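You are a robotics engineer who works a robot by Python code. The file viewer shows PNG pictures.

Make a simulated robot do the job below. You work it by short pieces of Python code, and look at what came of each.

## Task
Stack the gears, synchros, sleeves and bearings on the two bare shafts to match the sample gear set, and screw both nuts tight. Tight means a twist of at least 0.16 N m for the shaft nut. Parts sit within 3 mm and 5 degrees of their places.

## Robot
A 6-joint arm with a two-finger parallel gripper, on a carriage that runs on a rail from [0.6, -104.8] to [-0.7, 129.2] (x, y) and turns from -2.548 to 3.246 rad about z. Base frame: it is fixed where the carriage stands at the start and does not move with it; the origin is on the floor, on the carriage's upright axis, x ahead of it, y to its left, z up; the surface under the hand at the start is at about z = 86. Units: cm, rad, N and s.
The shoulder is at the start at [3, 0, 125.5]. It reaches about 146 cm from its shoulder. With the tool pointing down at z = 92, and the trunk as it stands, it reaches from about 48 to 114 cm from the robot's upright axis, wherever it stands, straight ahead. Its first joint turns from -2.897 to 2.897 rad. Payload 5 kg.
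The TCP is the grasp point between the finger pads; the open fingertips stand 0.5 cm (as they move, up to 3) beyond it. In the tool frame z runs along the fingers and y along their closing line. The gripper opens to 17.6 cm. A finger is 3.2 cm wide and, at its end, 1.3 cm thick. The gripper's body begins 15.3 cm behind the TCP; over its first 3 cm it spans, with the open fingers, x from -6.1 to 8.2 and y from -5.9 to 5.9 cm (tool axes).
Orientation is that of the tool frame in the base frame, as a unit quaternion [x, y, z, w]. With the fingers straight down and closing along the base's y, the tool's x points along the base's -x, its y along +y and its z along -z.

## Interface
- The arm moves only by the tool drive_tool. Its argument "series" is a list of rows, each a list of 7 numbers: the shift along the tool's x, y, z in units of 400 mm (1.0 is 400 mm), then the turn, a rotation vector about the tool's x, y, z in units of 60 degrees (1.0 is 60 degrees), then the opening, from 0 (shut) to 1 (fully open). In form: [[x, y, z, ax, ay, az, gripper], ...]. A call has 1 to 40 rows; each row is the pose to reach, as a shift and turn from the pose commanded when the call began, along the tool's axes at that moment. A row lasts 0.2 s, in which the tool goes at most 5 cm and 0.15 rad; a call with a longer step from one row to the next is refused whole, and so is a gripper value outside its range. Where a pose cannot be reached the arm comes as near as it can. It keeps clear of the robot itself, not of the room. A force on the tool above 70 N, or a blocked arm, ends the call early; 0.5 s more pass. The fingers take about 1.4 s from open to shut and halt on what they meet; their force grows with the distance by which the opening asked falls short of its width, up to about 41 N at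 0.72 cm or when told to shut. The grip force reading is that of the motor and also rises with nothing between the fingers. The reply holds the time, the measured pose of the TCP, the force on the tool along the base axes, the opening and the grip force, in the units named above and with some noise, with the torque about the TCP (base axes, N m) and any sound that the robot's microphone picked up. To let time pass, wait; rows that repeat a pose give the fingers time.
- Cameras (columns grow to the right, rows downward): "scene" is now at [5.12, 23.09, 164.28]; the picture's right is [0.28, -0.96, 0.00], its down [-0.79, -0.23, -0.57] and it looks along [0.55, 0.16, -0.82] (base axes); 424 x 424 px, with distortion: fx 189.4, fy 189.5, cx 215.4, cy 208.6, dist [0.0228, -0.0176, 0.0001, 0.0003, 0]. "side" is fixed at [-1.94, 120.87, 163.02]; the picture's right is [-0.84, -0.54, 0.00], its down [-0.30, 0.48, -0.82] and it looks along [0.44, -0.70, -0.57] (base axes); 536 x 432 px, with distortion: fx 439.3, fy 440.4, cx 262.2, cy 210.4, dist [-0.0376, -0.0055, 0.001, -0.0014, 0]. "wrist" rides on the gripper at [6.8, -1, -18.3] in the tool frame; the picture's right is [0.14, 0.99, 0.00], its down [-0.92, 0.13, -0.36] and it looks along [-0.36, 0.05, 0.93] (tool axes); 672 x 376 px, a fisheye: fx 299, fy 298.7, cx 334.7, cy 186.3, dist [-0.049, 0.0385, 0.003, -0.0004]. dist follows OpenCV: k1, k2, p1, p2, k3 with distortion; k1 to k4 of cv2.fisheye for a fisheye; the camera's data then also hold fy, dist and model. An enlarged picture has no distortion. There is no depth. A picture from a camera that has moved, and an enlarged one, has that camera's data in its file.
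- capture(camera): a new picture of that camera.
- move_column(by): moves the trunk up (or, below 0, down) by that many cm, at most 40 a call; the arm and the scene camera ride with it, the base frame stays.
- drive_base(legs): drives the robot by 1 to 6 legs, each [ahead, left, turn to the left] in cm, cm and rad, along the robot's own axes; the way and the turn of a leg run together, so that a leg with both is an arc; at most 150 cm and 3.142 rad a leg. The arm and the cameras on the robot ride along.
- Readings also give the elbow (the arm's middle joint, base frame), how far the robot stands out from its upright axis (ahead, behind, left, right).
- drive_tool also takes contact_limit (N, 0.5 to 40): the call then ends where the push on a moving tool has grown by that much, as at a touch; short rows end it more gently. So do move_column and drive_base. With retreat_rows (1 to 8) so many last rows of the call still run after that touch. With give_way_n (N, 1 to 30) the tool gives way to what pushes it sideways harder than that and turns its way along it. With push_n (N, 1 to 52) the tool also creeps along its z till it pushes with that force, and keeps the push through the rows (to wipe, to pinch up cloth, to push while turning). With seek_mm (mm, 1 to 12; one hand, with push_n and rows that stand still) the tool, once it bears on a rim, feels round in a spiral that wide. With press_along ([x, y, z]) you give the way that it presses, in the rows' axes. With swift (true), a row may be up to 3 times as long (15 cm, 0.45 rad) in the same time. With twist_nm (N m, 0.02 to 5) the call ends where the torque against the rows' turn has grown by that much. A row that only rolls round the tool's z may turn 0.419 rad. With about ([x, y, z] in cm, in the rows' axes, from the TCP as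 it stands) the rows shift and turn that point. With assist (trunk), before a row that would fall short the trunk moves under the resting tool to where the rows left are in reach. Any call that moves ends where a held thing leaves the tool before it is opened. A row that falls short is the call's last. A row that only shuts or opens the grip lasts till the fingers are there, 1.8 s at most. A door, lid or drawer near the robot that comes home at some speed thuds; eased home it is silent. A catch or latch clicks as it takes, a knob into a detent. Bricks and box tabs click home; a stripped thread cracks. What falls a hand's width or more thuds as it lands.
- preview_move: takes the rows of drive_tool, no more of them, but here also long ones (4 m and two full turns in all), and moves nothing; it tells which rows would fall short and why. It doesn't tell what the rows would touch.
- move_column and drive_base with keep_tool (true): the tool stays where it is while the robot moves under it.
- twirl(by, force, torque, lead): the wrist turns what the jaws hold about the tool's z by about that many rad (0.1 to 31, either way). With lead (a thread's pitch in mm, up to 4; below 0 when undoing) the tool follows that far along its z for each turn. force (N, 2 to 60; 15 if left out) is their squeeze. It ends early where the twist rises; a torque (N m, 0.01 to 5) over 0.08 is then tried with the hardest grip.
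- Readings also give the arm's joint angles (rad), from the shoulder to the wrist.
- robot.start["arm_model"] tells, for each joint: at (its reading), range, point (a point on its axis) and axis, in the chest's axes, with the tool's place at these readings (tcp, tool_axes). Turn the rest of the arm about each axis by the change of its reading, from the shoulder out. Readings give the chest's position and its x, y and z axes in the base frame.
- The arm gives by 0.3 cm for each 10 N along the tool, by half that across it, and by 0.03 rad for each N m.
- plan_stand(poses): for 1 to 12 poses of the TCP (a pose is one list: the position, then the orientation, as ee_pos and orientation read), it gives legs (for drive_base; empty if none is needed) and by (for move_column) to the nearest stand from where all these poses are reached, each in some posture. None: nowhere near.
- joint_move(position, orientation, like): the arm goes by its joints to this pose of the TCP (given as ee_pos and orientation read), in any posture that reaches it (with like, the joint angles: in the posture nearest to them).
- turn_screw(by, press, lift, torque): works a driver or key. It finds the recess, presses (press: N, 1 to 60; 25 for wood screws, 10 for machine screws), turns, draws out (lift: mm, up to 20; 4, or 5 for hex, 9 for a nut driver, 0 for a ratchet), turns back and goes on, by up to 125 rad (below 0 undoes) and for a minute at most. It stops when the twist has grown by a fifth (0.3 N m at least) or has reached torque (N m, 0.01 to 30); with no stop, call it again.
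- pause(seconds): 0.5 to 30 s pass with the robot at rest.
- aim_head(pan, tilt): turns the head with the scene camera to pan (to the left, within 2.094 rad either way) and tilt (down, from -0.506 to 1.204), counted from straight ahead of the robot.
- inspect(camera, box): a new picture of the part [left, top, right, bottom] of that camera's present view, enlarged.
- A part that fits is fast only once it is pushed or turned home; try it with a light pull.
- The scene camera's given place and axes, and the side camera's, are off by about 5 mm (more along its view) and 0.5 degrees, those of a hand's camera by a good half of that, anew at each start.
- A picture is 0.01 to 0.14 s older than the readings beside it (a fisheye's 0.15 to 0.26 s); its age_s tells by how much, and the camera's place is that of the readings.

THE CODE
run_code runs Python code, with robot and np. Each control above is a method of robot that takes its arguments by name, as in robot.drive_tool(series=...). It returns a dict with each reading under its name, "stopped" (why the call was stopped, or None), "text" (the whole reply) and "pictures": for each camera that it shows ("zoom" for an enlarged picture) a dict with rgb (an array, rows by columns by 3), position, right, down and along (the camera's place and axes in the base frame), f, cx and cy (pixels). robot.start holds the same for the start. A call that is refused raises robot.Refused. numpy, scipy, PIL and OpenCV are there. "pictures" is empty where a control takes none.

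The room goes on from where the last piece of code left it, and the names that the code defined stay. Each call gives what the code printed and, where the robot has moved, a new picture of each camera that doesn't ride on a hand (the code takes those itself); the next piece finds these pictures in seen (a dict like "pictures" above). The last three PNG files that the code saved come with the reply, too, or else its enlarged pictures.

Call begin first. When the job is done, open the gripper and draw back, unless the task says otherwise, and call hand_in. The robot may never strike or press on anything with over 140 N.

Request:
begin()

```text
The code runs in /workdir/runs/start0.
clock: 0.0
ee_pos: [66.47, -15.83, 126.31]
orientation: [0.0, 1.0, 0.0, 0.0]
wrist_force: [-0.1, 0.8, 0.3]
torque: [-0.01, 0.01, 0.04]
gripper_width: 17.59
grip_force: 0.0
joint angles: [0.244, 0.337, 0.0, 1.901, 0.0, 0.902, -0.244]
elbow: [28.03, -6.11, 185.18]
trunk travel left (down, up): [-22.2, 12.8]
robot x, y, heading: [0.14, -0.19, -0.002]
stands out: [73.0, 24.7, 152.2, 127.9]
chest position: [-0.05, 0.02, 125.46]
chest axes: [[1.0, 0.0, 0.0], [0.0, 1.0, 0.0], [0.0, 0.0, 1.0]]
head pan, tilt: [0.286, 0.958]
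at 0 s; pictures: scene, side
```

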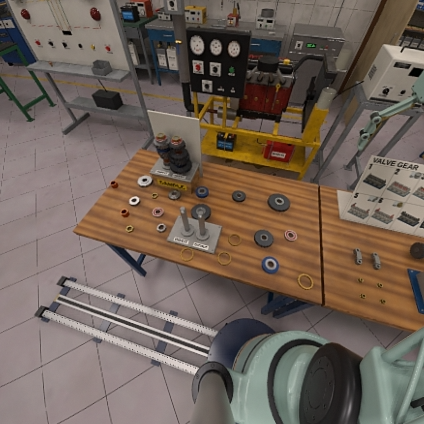

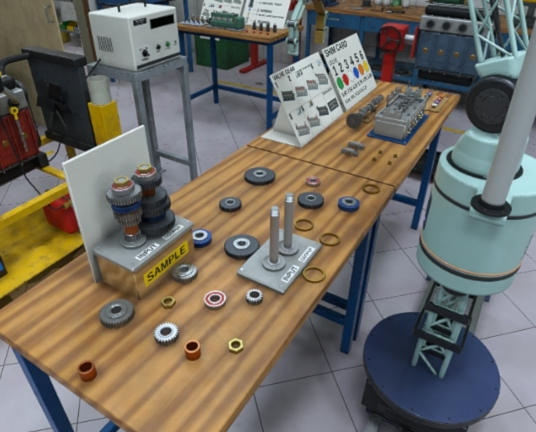

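```python
import cv2, numpy as np, json
from PIL import Image
print(robot.start.keys())
print(robot.start['arm_model'])
print(robot.start['text'] if 'text' in robot.start else '')
a=robot.inspect(camera='side',box=[80,140,200,290])
b=robot.inspect(camera='scene',box=[140,120,220,200])
c=robot.inspect(camera='scene',box=[100,150,330,310])
for n,x in zip('abc',(a,b,c)):
    p=x['pictures']['zoom']; print({k:(v if k!='rgb' else v.shape) for k,v in p.items()})
    Image.fromarray(p['rgb']).save(n+'.png')
```

```text
dict_keys(['stopped', 'text', 'clock', 'ee_pos', 'orientation', 'wrist_force', 'torque', 'gripper_width', 'grip_force', 'joint angles', 'elbow', 'trunk travel left (down, up)', 'robot x, y, heading', 'stands out', 'chest position', 'chest axes', 'head pan, tilt', 'pictures', 'arm_model'])
{'at': [0.24417, 0.33737, 0.0, 1.90136, -0.00017, 0.90268, -0.24417], 'range': [[-2.86234, 2.86234], [-1.46608, 2.05949], [0.0, 0.0], [0.03491, 2.56563], [-2.86234, 2.86234], [-2.00713, 2.00713], [-3.00197, 3.00197]], 'point': [[3.0, 0.0, -17.8], [3.0, 0.0, 0.0], [9.26, -1.56, 18.39], [27.99, -6.23, 59.81], [42.16, -9.76, 54.02], [66.53, -15.83, 34.2], [66.53, -15.83, 27.2]], 'axis': [[0.0, 0.0, -1.0], [0.2418, 0.9703, 0.0], [0.0, 0.0, 0.0], [0.2418, 0.9703, 0.0], [0.7618, -0.1898, -0.6194], [0.2418, 0.9703, -0.0001], [0.0, -0.0001, -1.0]], 'slides': [False, False, False, False, False, False, False], 'tcp': [66.53, -15.83, 0.9], 'tool_axes': [[-1.0, 0.0, 0.0], [0.0, 1.0, -0.0001], [0.0, -0.0001, -1.0]]}
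clock: 0.0
ee_pos: [66.47, -15.83, 126.31]
orientation: [0.0, 1.0, 0.0, 0.0]
wrist_force: [-0.1, 0.8, 0.3]
torque: [-0.01, 0.01, 0.04]
gripper_width: 17.59
grip_force: 0.0
joint angles: [0.244, 0.337, 0.0, 1.901, 0.0, 0.902, -0.244]
elbow: [28.03, -6.11, 185.18]
trunk travel left (down, up): [-22.2, 12.8]
robot x, y, heading: [0.14, -0.19, -0.002]
stands out: [73.0, 24.7, 152.2, 127.9]
chest position: [-0.05, 0.02, 125.46]
chest axes: [[1.0, 0.0, 0.0], [0.0, 1.0, 0.0], [0.0, 0.0, 1.0]]
head pan, tilt: [0.286, 0.958]
{'position': array([ -1.94, 120.87, 163.02]), 'right': array([-0.8443, -0.5359,  0.    ]), 'down': array([-0.3034,  0.478 , -0.8243]), 'along': array([ 0.4418, -0.6959, -0.5661]), 'f': 1265.8, 'cx': 621.6, 'cy': 203.9, 'age_s': 0.05, 'rgb': (434, 536, 3)}
{'position': array([  5.12,  23.09, 164.28]), 'right': array([ 0.2815, -0.9596,  0.    ]), 'down': array([-0.7852, -0.2304, -0.5748]), 'along': array([ 0.5516,  0.1618, -0.8183]), 'f': 1006.0, 'cx': 399.4, 'cy': 468.9, 'age_s': 0.032, 'rgb': (424, 424, 3)}
{'position': array([  5.12,  23.09, 164.28]), 'right': array([ 0.2815, -0.9596,  0.    ]), 'down': array([-0.7852, -0.2304, -0.5748]), 'along': array([ 0.5516,  0.1618, -0.8183]), 'f': 351.2, 'cx': 212.7, 'cy': 172.6, 'age_s': 0.032, 'rgb': (424, 424, 3)}
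at 0 s; pictures: a.png, b.png, c.png
```

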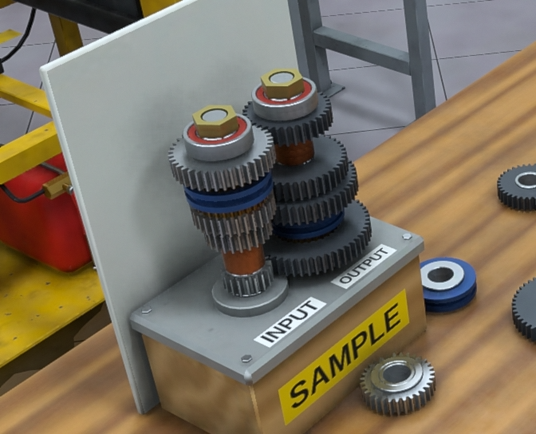

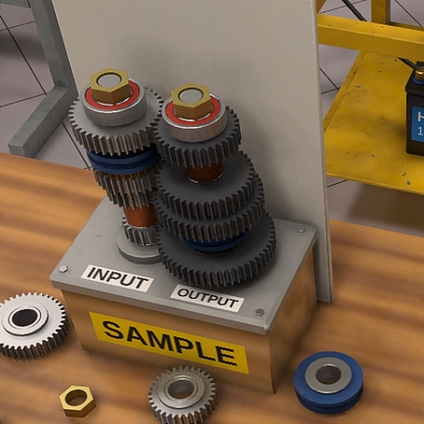

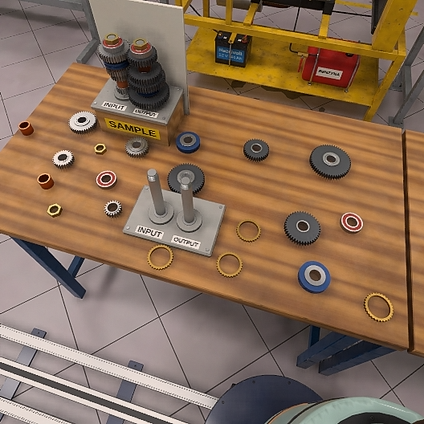

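```python
from scipy.spatial.transform import Rotation as Rot
def ray(p,u,v):
    f=p['f']; fy=p.get('fy',f)
    pt=np.array([[[u,v]]],float)
    K=np.array([[f,0,p['cx']],[0,fy,p['cy']],[0,0,1]])
    if 'dist' in p and p['dist'] is not None:
        D=np.array(p['dist'],float)
        if len(D)==4: n=cv2.fisheye.undistortPoints(pt,K,D)[0,0]
        else: n=cv2.undistortPoints(pt,K,D)[0,0]
    else: n=np.array([(u-p['cx'])/f,(v-p['cy'])/fy])
    d=n[0]*np.array(p['right'])+n[1]*np.array(p['down'])+np.array(p['along'])
    return np.array(p['position'],float),d/np.linalg.norm(d)
def onz(p,u,v,z):
    o,d=ray(p,u,v); return o+d*(z-o[2])/d[2]
def proj(p,P):
    P=np.atleast_2d(P)-np.array(p['position'])
    c=np.stack([P@np.array(p['right']),P@np.array(p['down']),P@np.array(p['along'])],1)
    f=p['f']; fy=p.get('fy',f)
    K=np.array([[f,0,p['cx']],[0,fy,p['cy']],[0,0,1]])
    if 'dist' in p and p['dist'] is not None:
        D=np.array(p['dist'],float)
        if len(D)==4: return cv2.fisheye.projectPoints(c[None],np.zeros(3),np.zeros(3),K,D)[0][0]
        return cv2.projectPoints(c,np.zeros(3),np.zeros(3),K,D)[0][:,0]
    return np.stack([c[:,0]/c[:,2]*f+p['cx'],c[:,1]/c[:,2]*fy+p['cy']],1)
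def tri(obs):
    A=np.zeros((3,3));b=np.zeros(3)
    for p,u,v in obs:
        o,d=ray(p,u,v);M=np.eye(3)-np.outer(d,d);A+=M;b+=M@o
    X=np.linalg.solve(A,b)
    return X,[float(np.linalg.norm(np.cross(X-ray(p,u,v)[0],ray(p,u,v)[1]))) for p,u,v in obs]
def save(p,n,s=1):
    im=p['rgb'] if isinstance(p,dict) else p
    if s!=1: im=cv2.resize(im,None,fx=s,fy=s,interpolation=cv2.INTER_CUBIC)
    Image.fromarray(im).save(n+'.png')
def zoom(cam,box): return robot.inspect(camera=cam,box=[int(x) for x in box])['pictures']['zoom']
pa,pb,pc=[x['pictures']['zoom'] for x in (a,b,c)]
for n,(u,v) in dict(slv1=(26,129),slv2=(45,181),nut1=(54,210),nut2=(100,148),g1=(82,121),g2=(63,158),g3=(113,208),g4=(136,146),brg1=(106,179),hub1=(188,141),G1=(186,178),G2=(256,149),G3=(329,161),G4=(302,227),brg2=(351,222),hub2=(314,275),r1=(160,257),r2=(229,264),r3=(248,230),r4=(379,307),sh1=(160,215),sh2=(189,221)).items():
    print(n,onz(pc,u,v,87).round(1))
print(tri([(pa,215,114),(pb,108,81)]),tri([(pa,282,77),(pb,191,96)]))
save(zoom('side',[95,155,185,265]),'a',2)
save(zoom('scene',[148,128,200,180]),'b',2)
w=robot.capture(camera='wrist')['pictures']['wrist']; save(w,'c'); print({k:v for k,v in w.items() if k!='rgb'})
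```

```text
slv1 [56.8 95.6 87. ]
slv2 [42.1 80.2 87. ]
nut1 [35.1 73.3 87. ]
nut2 [56.4 71.4 87. ]
g1 [64.3 81.3 87. ]
g2 [50.3 79.6 87. ]
g3 [39.7 59.3 87. ]
g4 [59.9 61.9 87. ]
brg1 [47.2 65.  87. ]
hub1 [65.9 48.3 87. ]
G1 [53.5 44.7 87. ]
G2 [68.5 28.9 87. ]
G3 [70.   8.7 87. ]
G4 [47.8 13.  87. ]
brg2 [52.6  1.7 87. ]
hub2 [36.8  8.8 87. ]
r1 [31.  43.3 87. ]
r2 [33.9 27.7 87. ]
r3 [43.4 25.4 87. ]
r4 [33.7 -5.3 87. ]
sh1 [41.2 47.3 87. ]
sh2 [41.7 39.9 87. ]
(array([ 69.19233498,  67.05119314, 114.33182552]), [0.3808668637664357, 0.3808668637664591]) (array([ 69.45082765,  59.78997386, 114.12178515]), [0.4101010039852014, 0.41010100398522487])
{'position': array([ 59.58, -16.78, 144.65]), 'right': array([-1.374e-01,  9.905e-01, -7.000e-04]), 'down': array([0.9235, 0.1283, 0.3615]), 'along': array([ 0.3581,  0.049 , -0.9324]), 'f': 299.0, 'cx': 334.7, 'cy': 186.3, 'fy': 298.7, 'dist': array([-0.049 ,  0.0385,  0.003 , -0.0004]), 'model': 'fisheye', 'age_s': 0.174}
at 0 s; pictures: a.png, b.png, c.png
```

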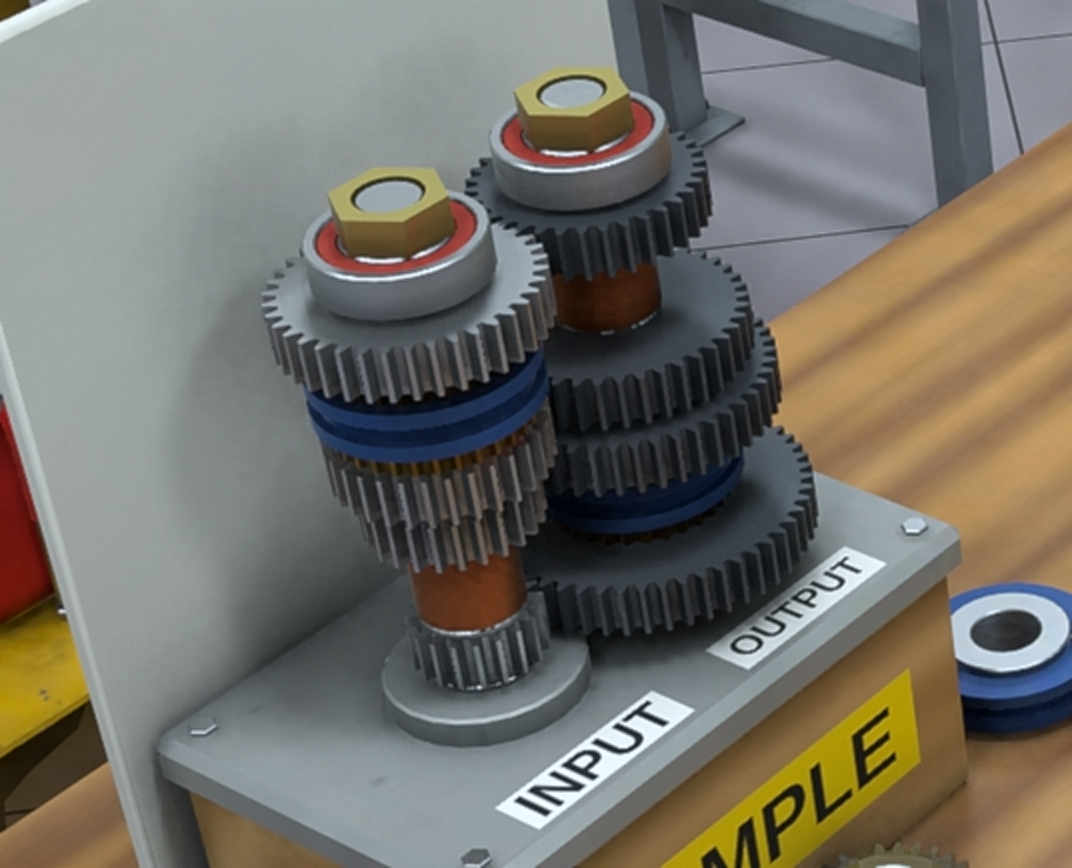

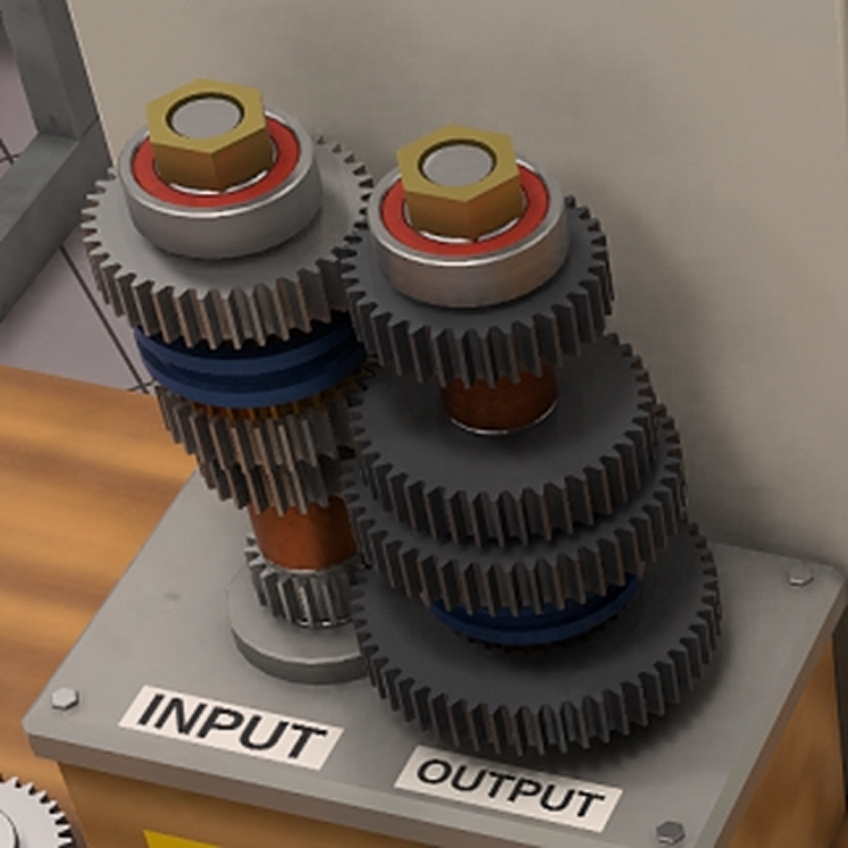

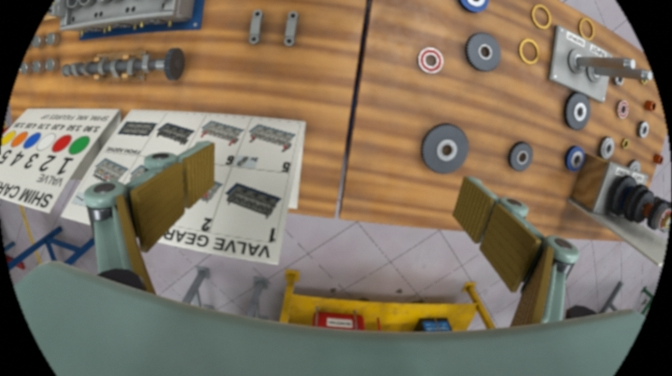

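```python
R0=Rot.from_quat([0,1,0,0])
def yawR(deg): return Rot.from_euler('z',deg,degrees=True)*R0
S={'r':robot.start,'g':1.0}
def upd(r): S['r']=r; return r
def pos(): return np.array(S['r']['ee_pos'],float)
def ori(): return Rot.from_quat(S['r']['orientation'])
def brief(r=None):
    r=r or S['r']
    e=(Rot.from_quat(r['orientation'])*R0.inv()).as_euler('xyz',degrees=True)
    print('t',r['clock'],'p',np.round(r['ee_pos'],2),'rpy',e.round(2),'F',r['wrist_force'],'T',r['torque'],'w',r['gripper_width'],'gf',r['grip_force'],'stop',r['stopped'])
def rows_to(P,R,g,step=4.0,astep=0.12,p0=None,r0=None,hold=0):
    p0=pos() if p0 is None else p0; r0=ori() if r0 is None else r0
    d=r0.inv().apply(np.array(P,float)-p0); rv=(r0.inv()*R).as_rotvec()
    n=int(max(1,np.ceil(np.linalg.norm(d)/step),np.ceil(np.linalg.norm(rv)/astep)))
    rows=[list(d*k/n/40)+list(rv*k/n/(np.pi/3))+[g] for k in range(1,n+1)]
    return [[float(x) for x in r] for r in rows+[rows[-1]]*hold]
def move(P,R=None,g=None,step=4.0,astep=0.12,hold=0,quiet=False,**kw):
    R=ori() if R is None else R
    if g is not None: S['g']=g
    rows=rows_to(P,R,S['g'],step,astep,hold=hold)
    assert len(rows)<=40,len(rows)
    r=upd(robot.drive_tool(series=rows,**kw))
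    if not quiet or r['stopped']: brief(r)
    return r
def prev(P,R):
    r=robot.preview_move(series=rows_to(P,R,S['g'])); print(r['text']); return r
def cap(cam='wrist'): return robot.capture(camera=cam)['pictures'][cam]
pz=zoom('side',[225,180,335,300]); save(pz,'a',2)
ps=zoom('scene',[160,195,230,265]); save(ps,'b',2)
prev([55,20,126.3],yawR(45))
r=move([55,20,126.3],yawR(45)); print(r['text'])
w=cap(); save(w,'c',1.5)
```

```text
every row is in reach
t 2.7 p [ 55.24  19.77 126.33] rpy [ 0.    0.   45.18] F [-0.5, 0.0, -1.1] T [0.02, -0.05, -0.01] w 17.59 gf 0.0 stop None
clock: 2.7
ee_pos: [55.24, 19.77, 126.33]
orientation: [-0.384, 0.923, 0.0, 0.0]
wrist_force: [-0.5, 0.0, -1.1]
torque: [0.02, -0.05, -0.01]
gripper_width: 17.59
grip_force: 0.0
joint angles: [-0.363, 0.213, 0.0, 2.1, -0.002, 0.831, -0.422]
elbow: [19.83, 6.95, 187.94]
joints allow a turn about the tool's z of: [3.316, -2.443]
trunk travel left (down, up): [-22.2, 12.8]
robot x, y, heading: [0.14, -0.19, -0.002]
stands out: [64.3, 24.7, 152.2, 127.9]
chest position: [-0.06, 0.01, 125.46]
chest axes: [[1.0, -0.0001, 0.0001], [0.0001, 1.0, 0.0001], [-0.0001, -0.0001, 1.0]]
head pan, tilt: [0.286, 0.958]
at 3 s; pictures: scene, side, a.png, b.png, c.png
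```

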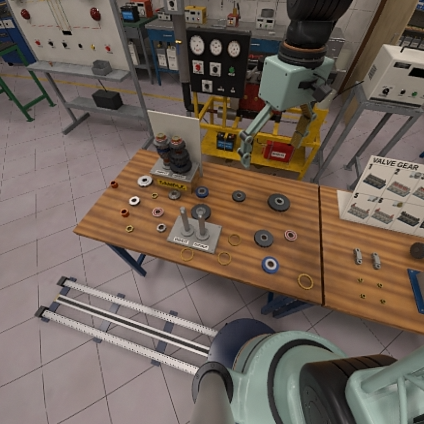

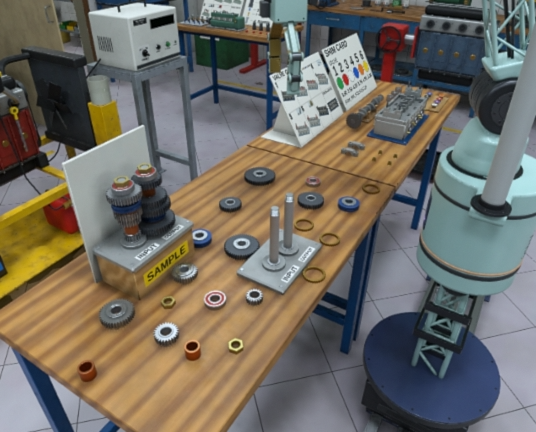

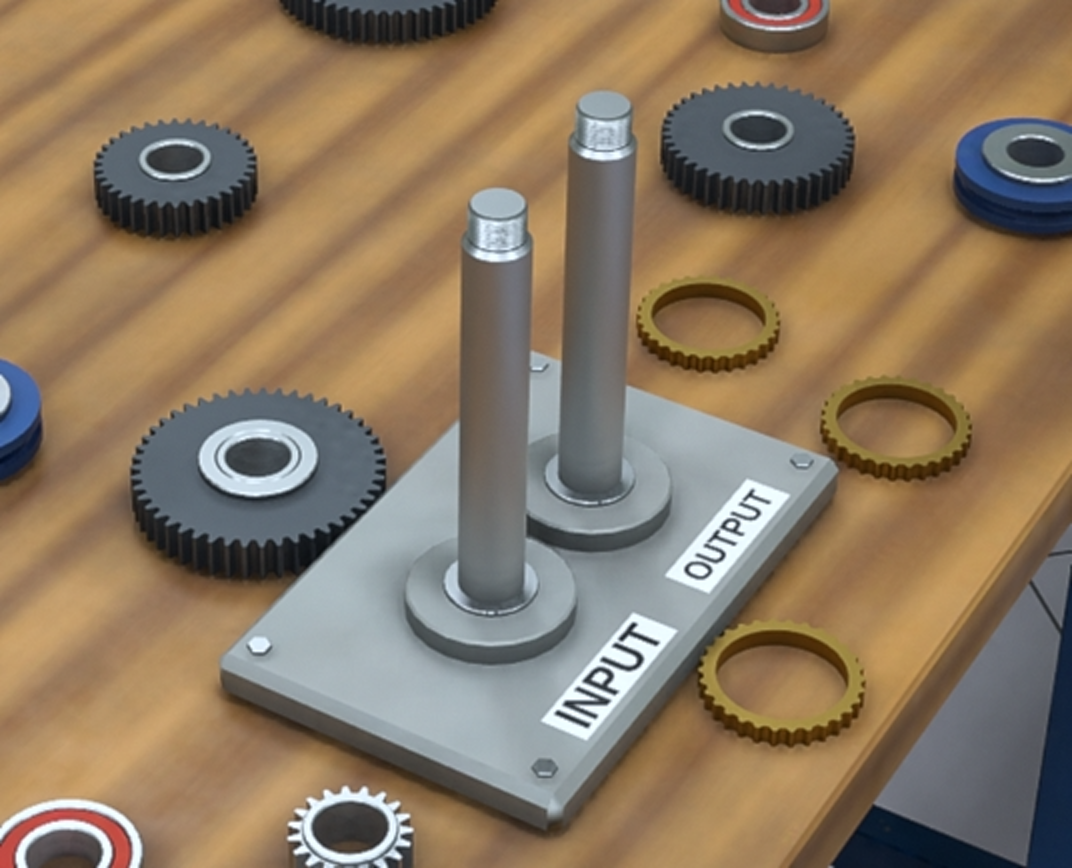

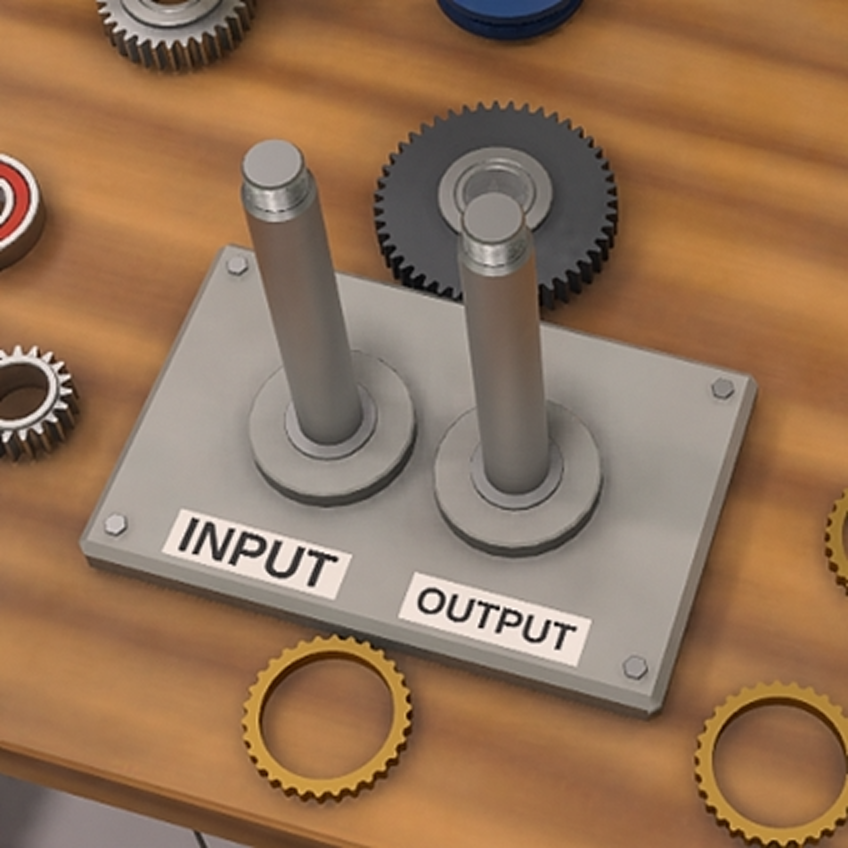

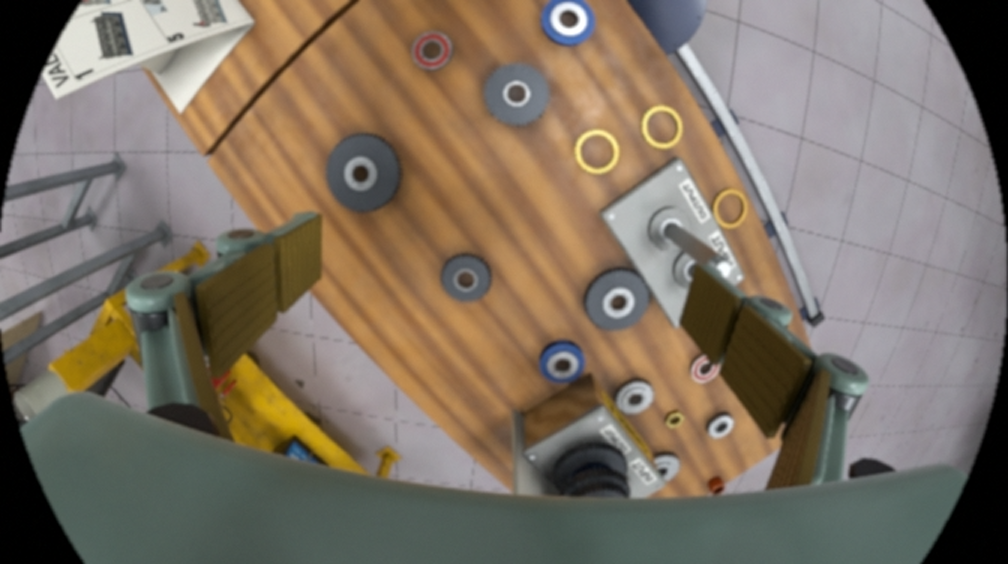

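```python
def poseR(yaw,pitch=0): return Rot.from_euler('z',yaw,degrees=True)*Rot.from_euler('y',-pitch,degrees=True)*R0
print(poseR(0,60).as_matrix().round(2))
move([48,66,126.3],yawR(0))
prev([50,66,104],poseR(0,60))
w=cap(); save(w,'a',1.5)
z=zoom('wrist',[230,20,450,200]); save(z,'b',1.5); print({k:v for k,v in z.items() if k!='rgb'},z['rgb'].shape)
```

```text
[[-0.5   0.    0.87]
 [ 0.    1.    0.  ]
 [-0.87  0.   -0.5 ]]
t 3.8 p [ 53.68  29.29 126.29] rpy [-0.18  0.18 36.11] F [0.3, -0.5, -0.5] T [0.02, 0.05, -0.02] w 17.59 gf 0.0 stop None
would fall short: row 1, 2, 3, 4, 5, 6, 7, 8, 9, 10, 11 (row 1: the arm would meet the robot's body; short by 3.9 cm and 0.105 rad; another posture of the arm reaches the last pose; with assist the robot looks for a place from which the rows are in reach)
{'position': array([ 48.6 ,  24.61, 144.69]), 'right': array([-0.6959,  0.7181, -0.0039]), 'down': array([0.6695, 0.6509, 0.3577]), 'along': array([ 0.2595,  0.2463, -0.9338]), 'f': 758.5, 'cx': 317.7, 'cy': 573.1, 'age_s': 0.192} (672, 672, 3)
at 4 s; pictures: scene, side, a.png, b.png
```

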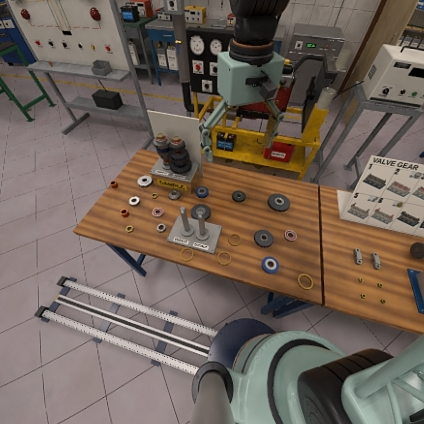

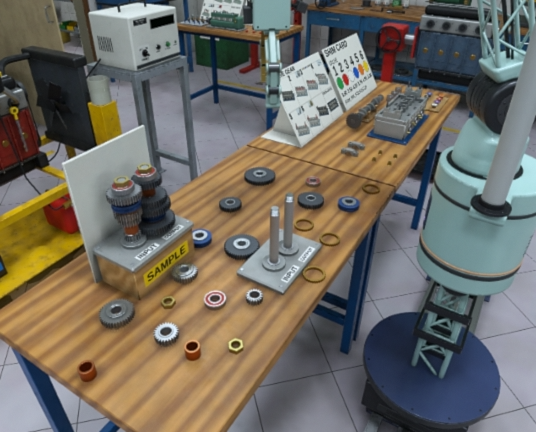

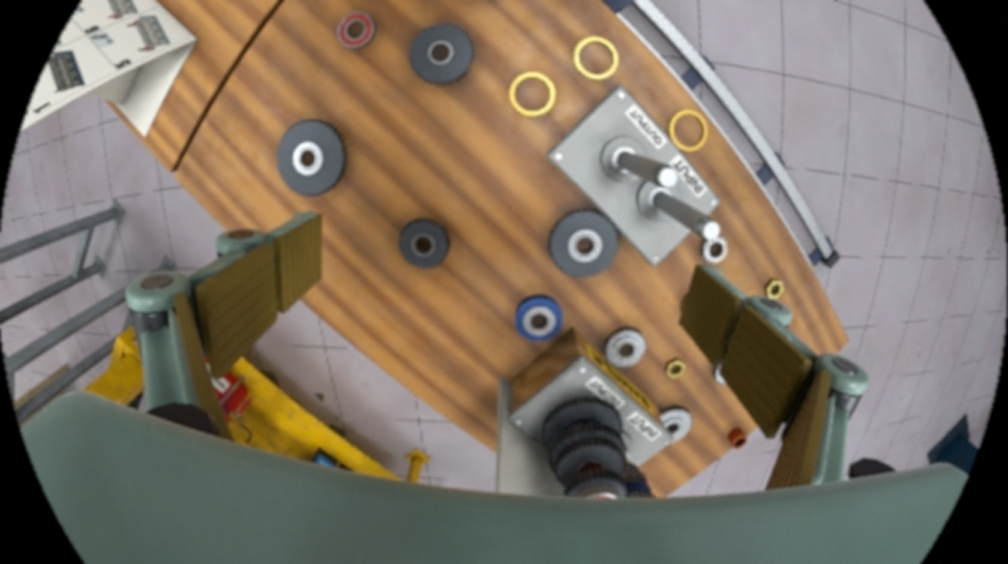

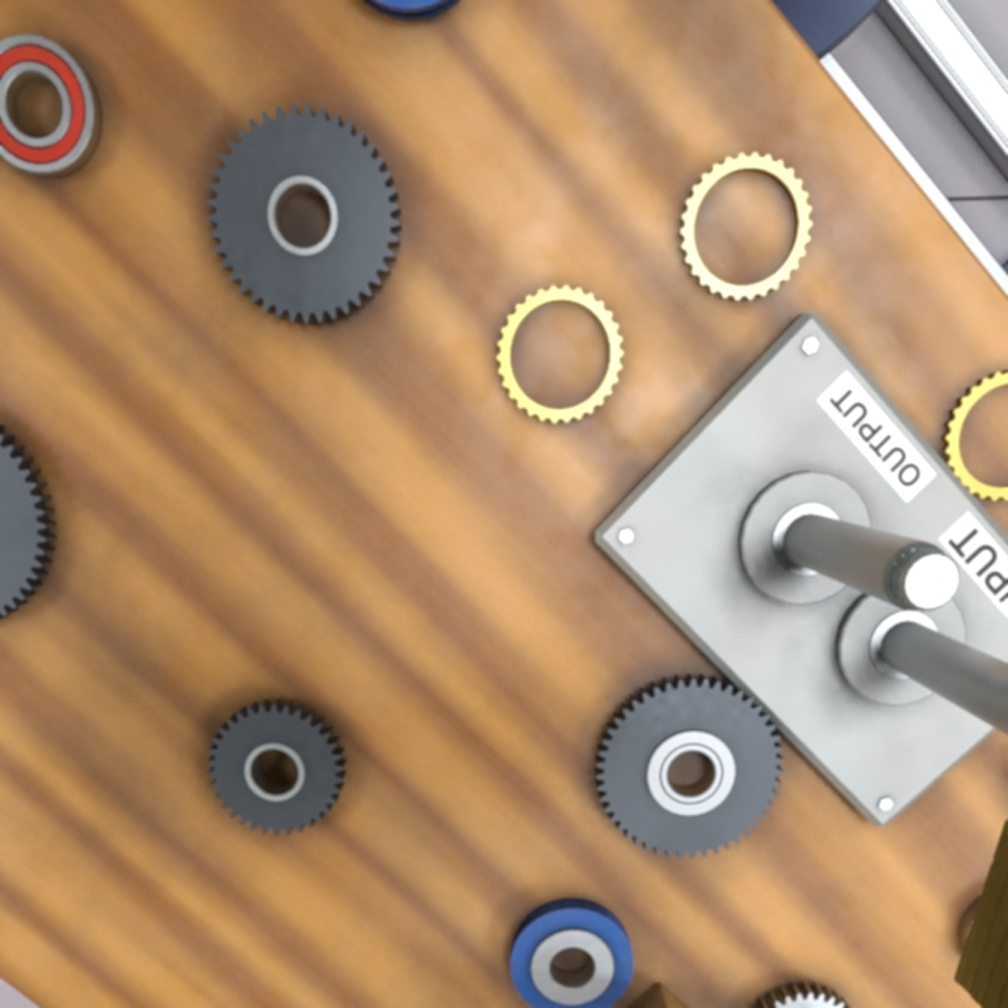

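```python
r=upd(robot.drive_base(legs=[[0,0,0.9]],keep_tool=True)); print(r['text'])
prev([48,66,126.3],yawR(0))
```

```text
clock: 11.5
ee_pos: [53.39, 29.47, 126.43]
orientation: [-0.311, 0.95, 0.001, -0.002]
wrist_force: [-0.6, -0.3, -0.4]
torque: [-0.02, -0.01, 0.0]
gripper_width: 17.59
grip_force: 0.0
joint angles: [0.421, 0.244, 0.0, 2.049, 0.002, 0.85, -0.152]
elbow: [19.51, 11.83, 187.47]
trunk travel left (down, up): [-22.2, 12.8]
robot x, y, heading: [-0.1, 0.39, 0.907]
stands out: [127.4, 108.4, 105.4, 90.2]
chest position: [-0.05, 0.03, 125.46]
chest axes: [[0.6188, 0.7855, -0.0001], [-0.7855, 0.6188, -0.0001], [0.0, 0.0001, 1.0]]
head pan, tilt: [0.286, 0.958]
every row is in reach
at 11 s; pictures: scene, side
```

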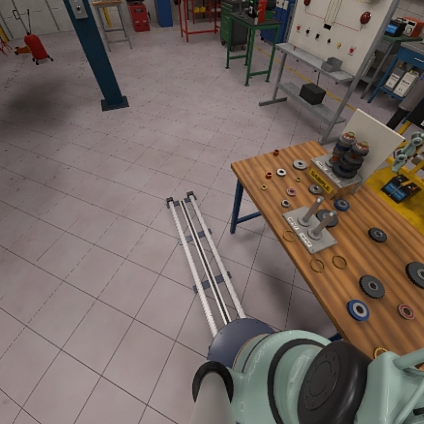

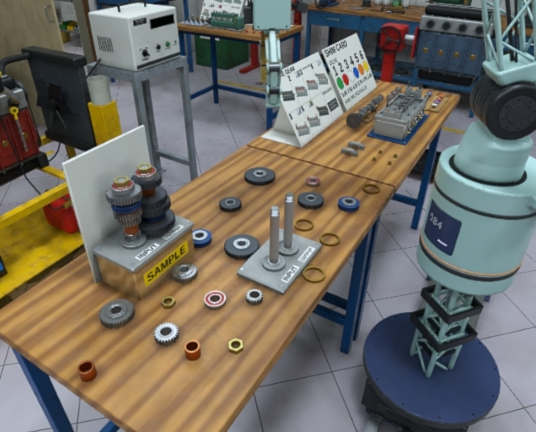

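```python
upd(robot.aim_head(pan=-0.35,tilt=0.9))
move([48,66,126.3],yawR(0))
w=cap(); save(w,'a',1.5)
z=zoom('wrist',[260,20,500,260]); save(z,'b',1.5)
prev([50,66,104],poseR(0,60))
prev([52,58,104],poseR(20,60))
```

```text
t 15.3 p [ 47.94  66.05 126.42] rpy [-0.46  0.    0.11] F [0.4, -0.2, 0.9] T [0.05, 0.09, 0.02] w 17.59 gf 0.1 stop None
every row is in reach
would fall short: row 9, 10 (row 9: joint 6 at its end (1 is at the shoulder); short by 1.4 cm and 0.07 rad; another posture of the arm reaches the last pose; with assist the robot looks for a place from which the rows are in reach)
at 15 s; pictures: scene, side, a.png, b.png
```

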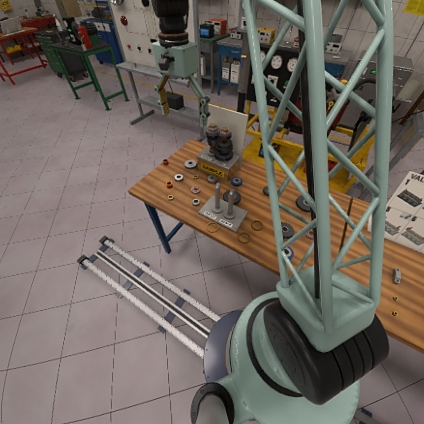

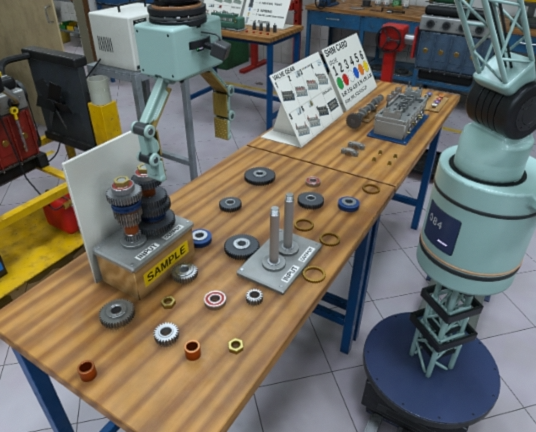

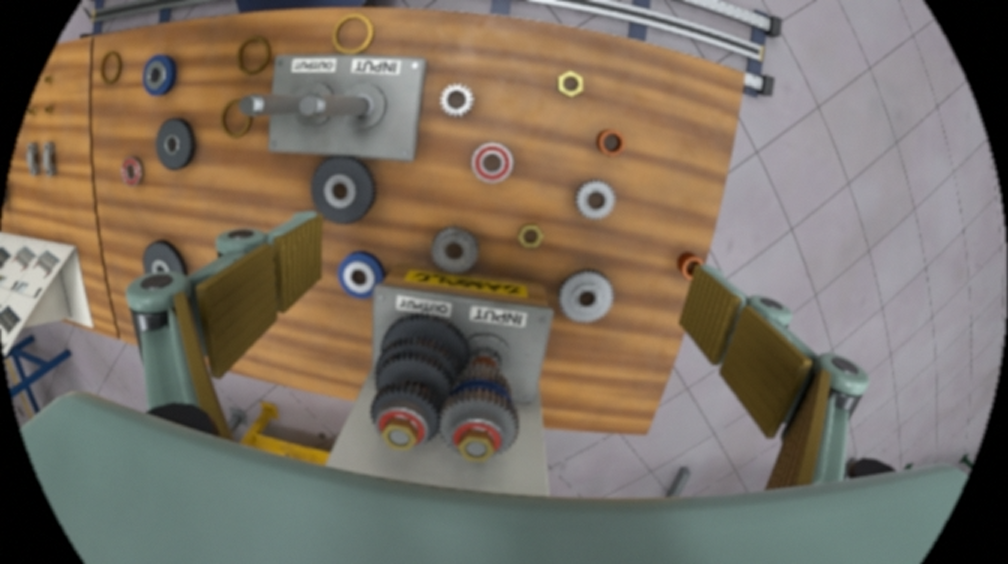

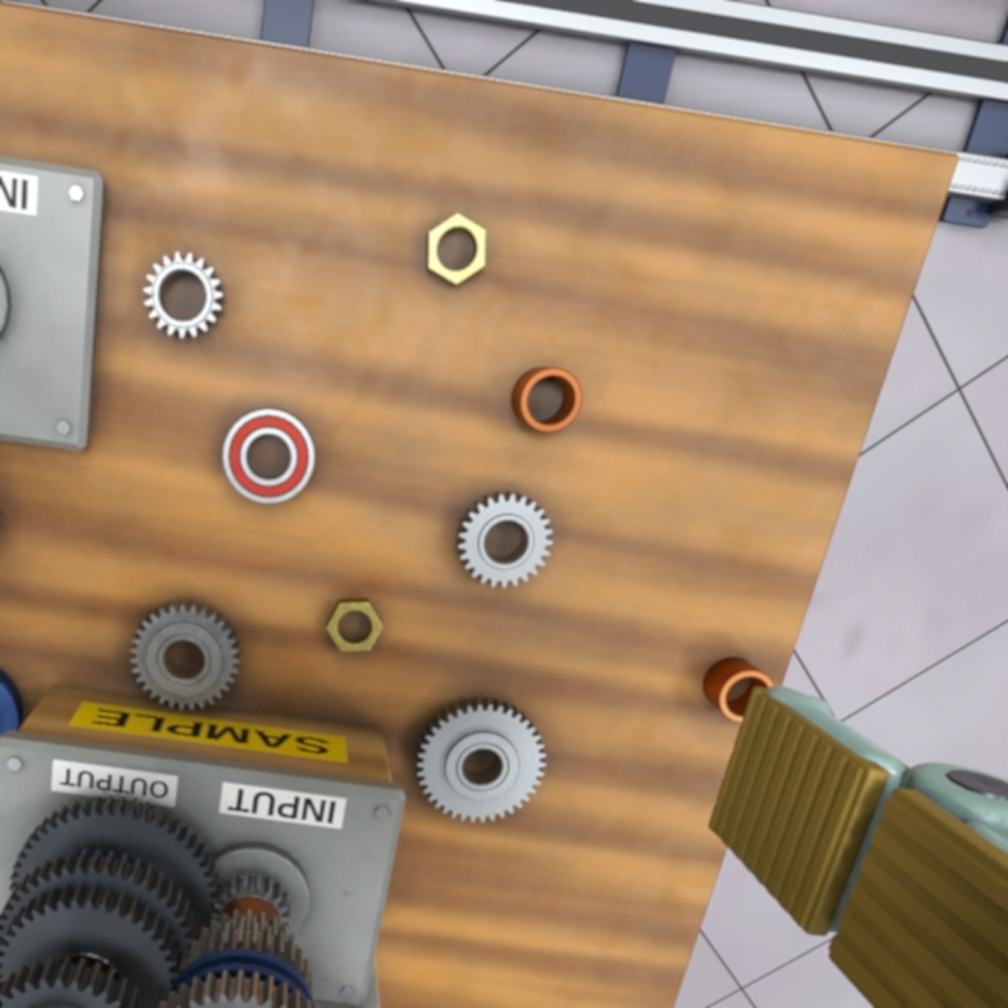

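```python
PICS={}
PICS['topL']=z
move([49,66,105],poseR(0,60),step=2.5,astep=0.08)
robot.pause(seconds=0.5)
w=cap(); save(np.ascontiguousarray(w['rgb'][::-1,::-1]),'a',1.5)
uv=proj(w,[[69,63,96],[69,63,115],[69,53,105],[69,72,105]]);print(uv, w['position'])
c=uv.mean(0)
z=zoom('wrist',[c[0]-90,c[1]-90,c[0]+90,c[1]+90]); PICS['sampleSide']=z; save(np.ascontiguousarray(z['rgb'][::-1,::-1]),'b',1.7)
```

```text
t 18.6 p [ 49.05  66.19 104.82] rpy [  1.14 -60.15  -1.06] F [-0.4, -0.8, 0.5] T [0.03, 0.06, 0.05] w 17.59 gf 0.2 stop None
[[309.27607318 140.64216377]
 [292.13100027 280.24462691]
 [228.63020527 196.33606381]
 [367.92803023 213.64664914]] [ 29.71  65.21 108.02]
at 19 s; pictures: scene, side, a.png, b.png
```

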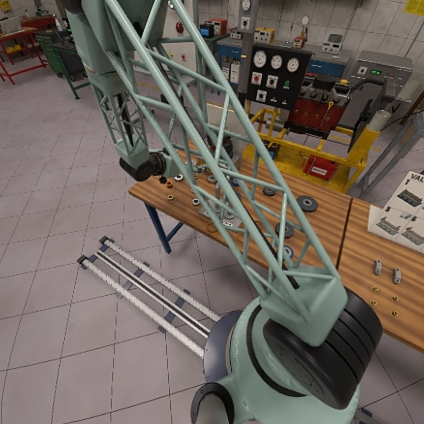

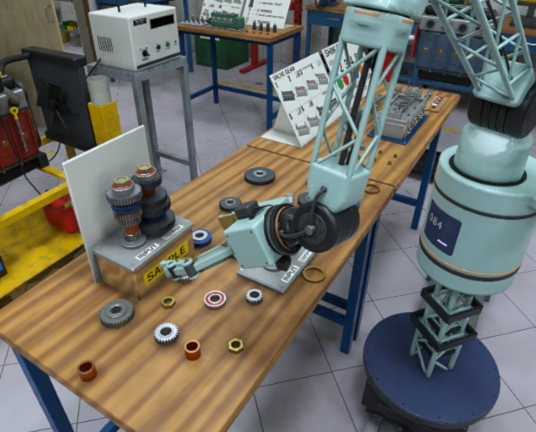

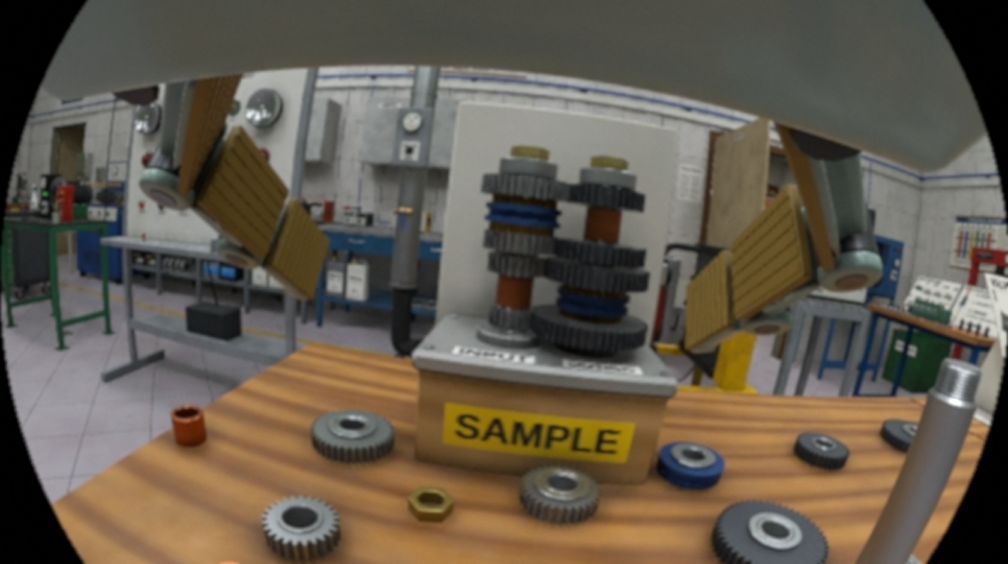

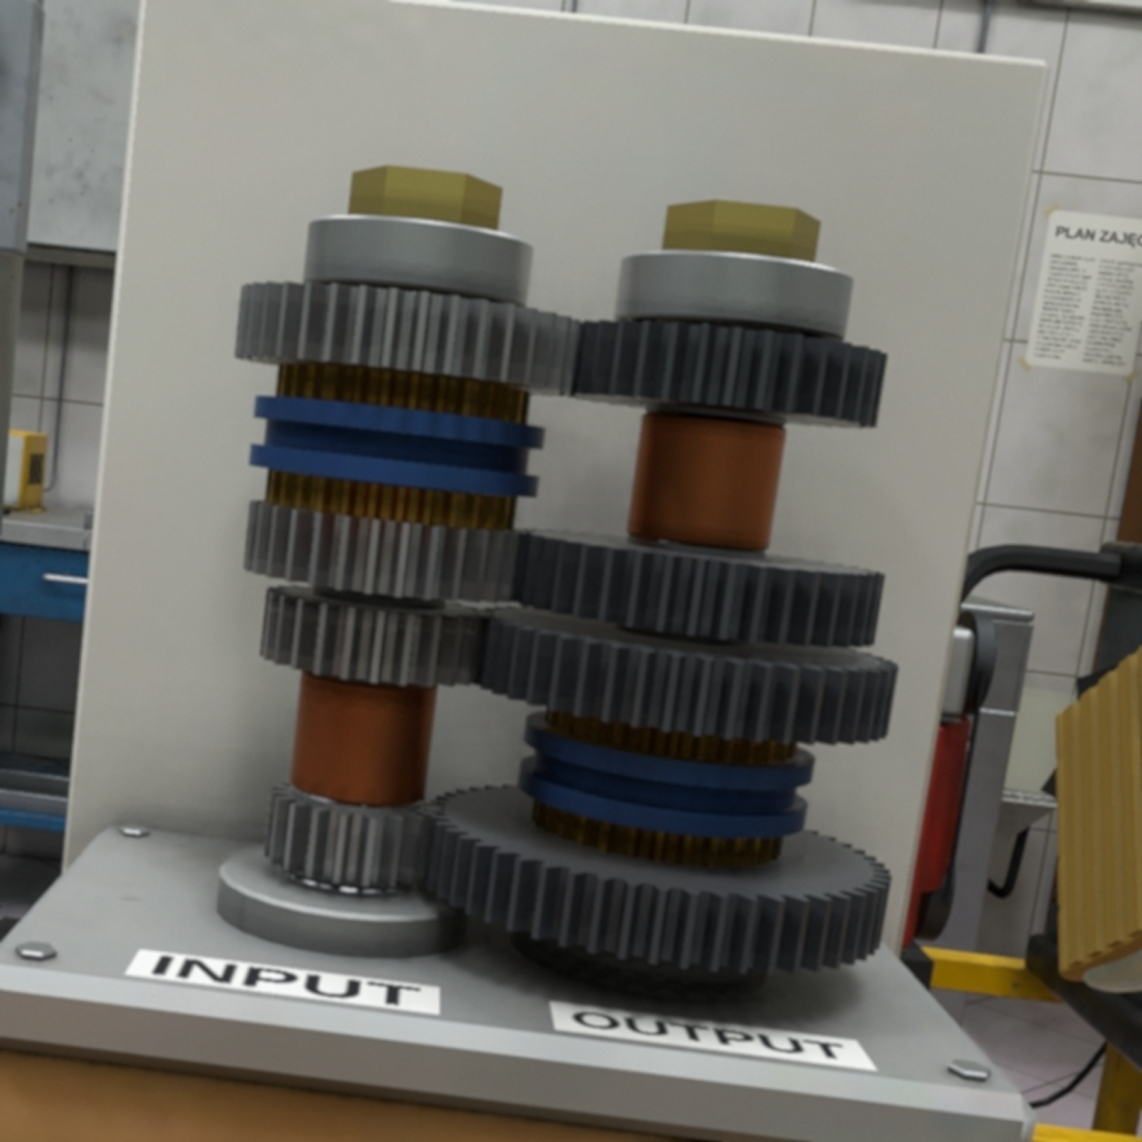

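```python
def zat(P,half,cam='wrist',w=None):
    w=w or cap(cam)
    c=proj(w,P)[0]
    H,W=w['rgb'].shape[:2]
    c=np.clip(c,[half,half],[W-half,H-half])
    return zoom(cam,[c[0]-half,c[1]-half,c[0]+half,c[1]+half])
def flip(z): return np.ascontiguousarray(z['rgb'][::-1,::-1])
w=cap()
ims=[flip(zat(P,40,w=w)) for P in ([64.3,81.3,87.5],[59.9,61.9,87.5],[65.9,48.3,87.5],[53.5,44.7,87.5])]
save(np.vstack([np.hstack(ims[:2]),np.hstack(ims[2:])]),'a')
ims=[flip(zat(P,40,w=w)) for P in ([69.2,67,110.5],[69.4,59.8,110.5],[69.2,67,104],[69.4,59.8,104])]
save(np.vstack([np.hstack(ims[:2]),np.hstack(ims[2:])]),'b')
ims=[flip(zat(P,40,w=w)) for P in ([50.3,79.6,87.5],[56.8,95.6,87.5],[56.4,71.4,87],[68.5,28.9,87])]
save(np.vstack([np.hstack(ims[:2]),np.hstack(ims[2:])]),'c')
```

```text
at 19 s; pictures: a.png, b.png, c.png
```

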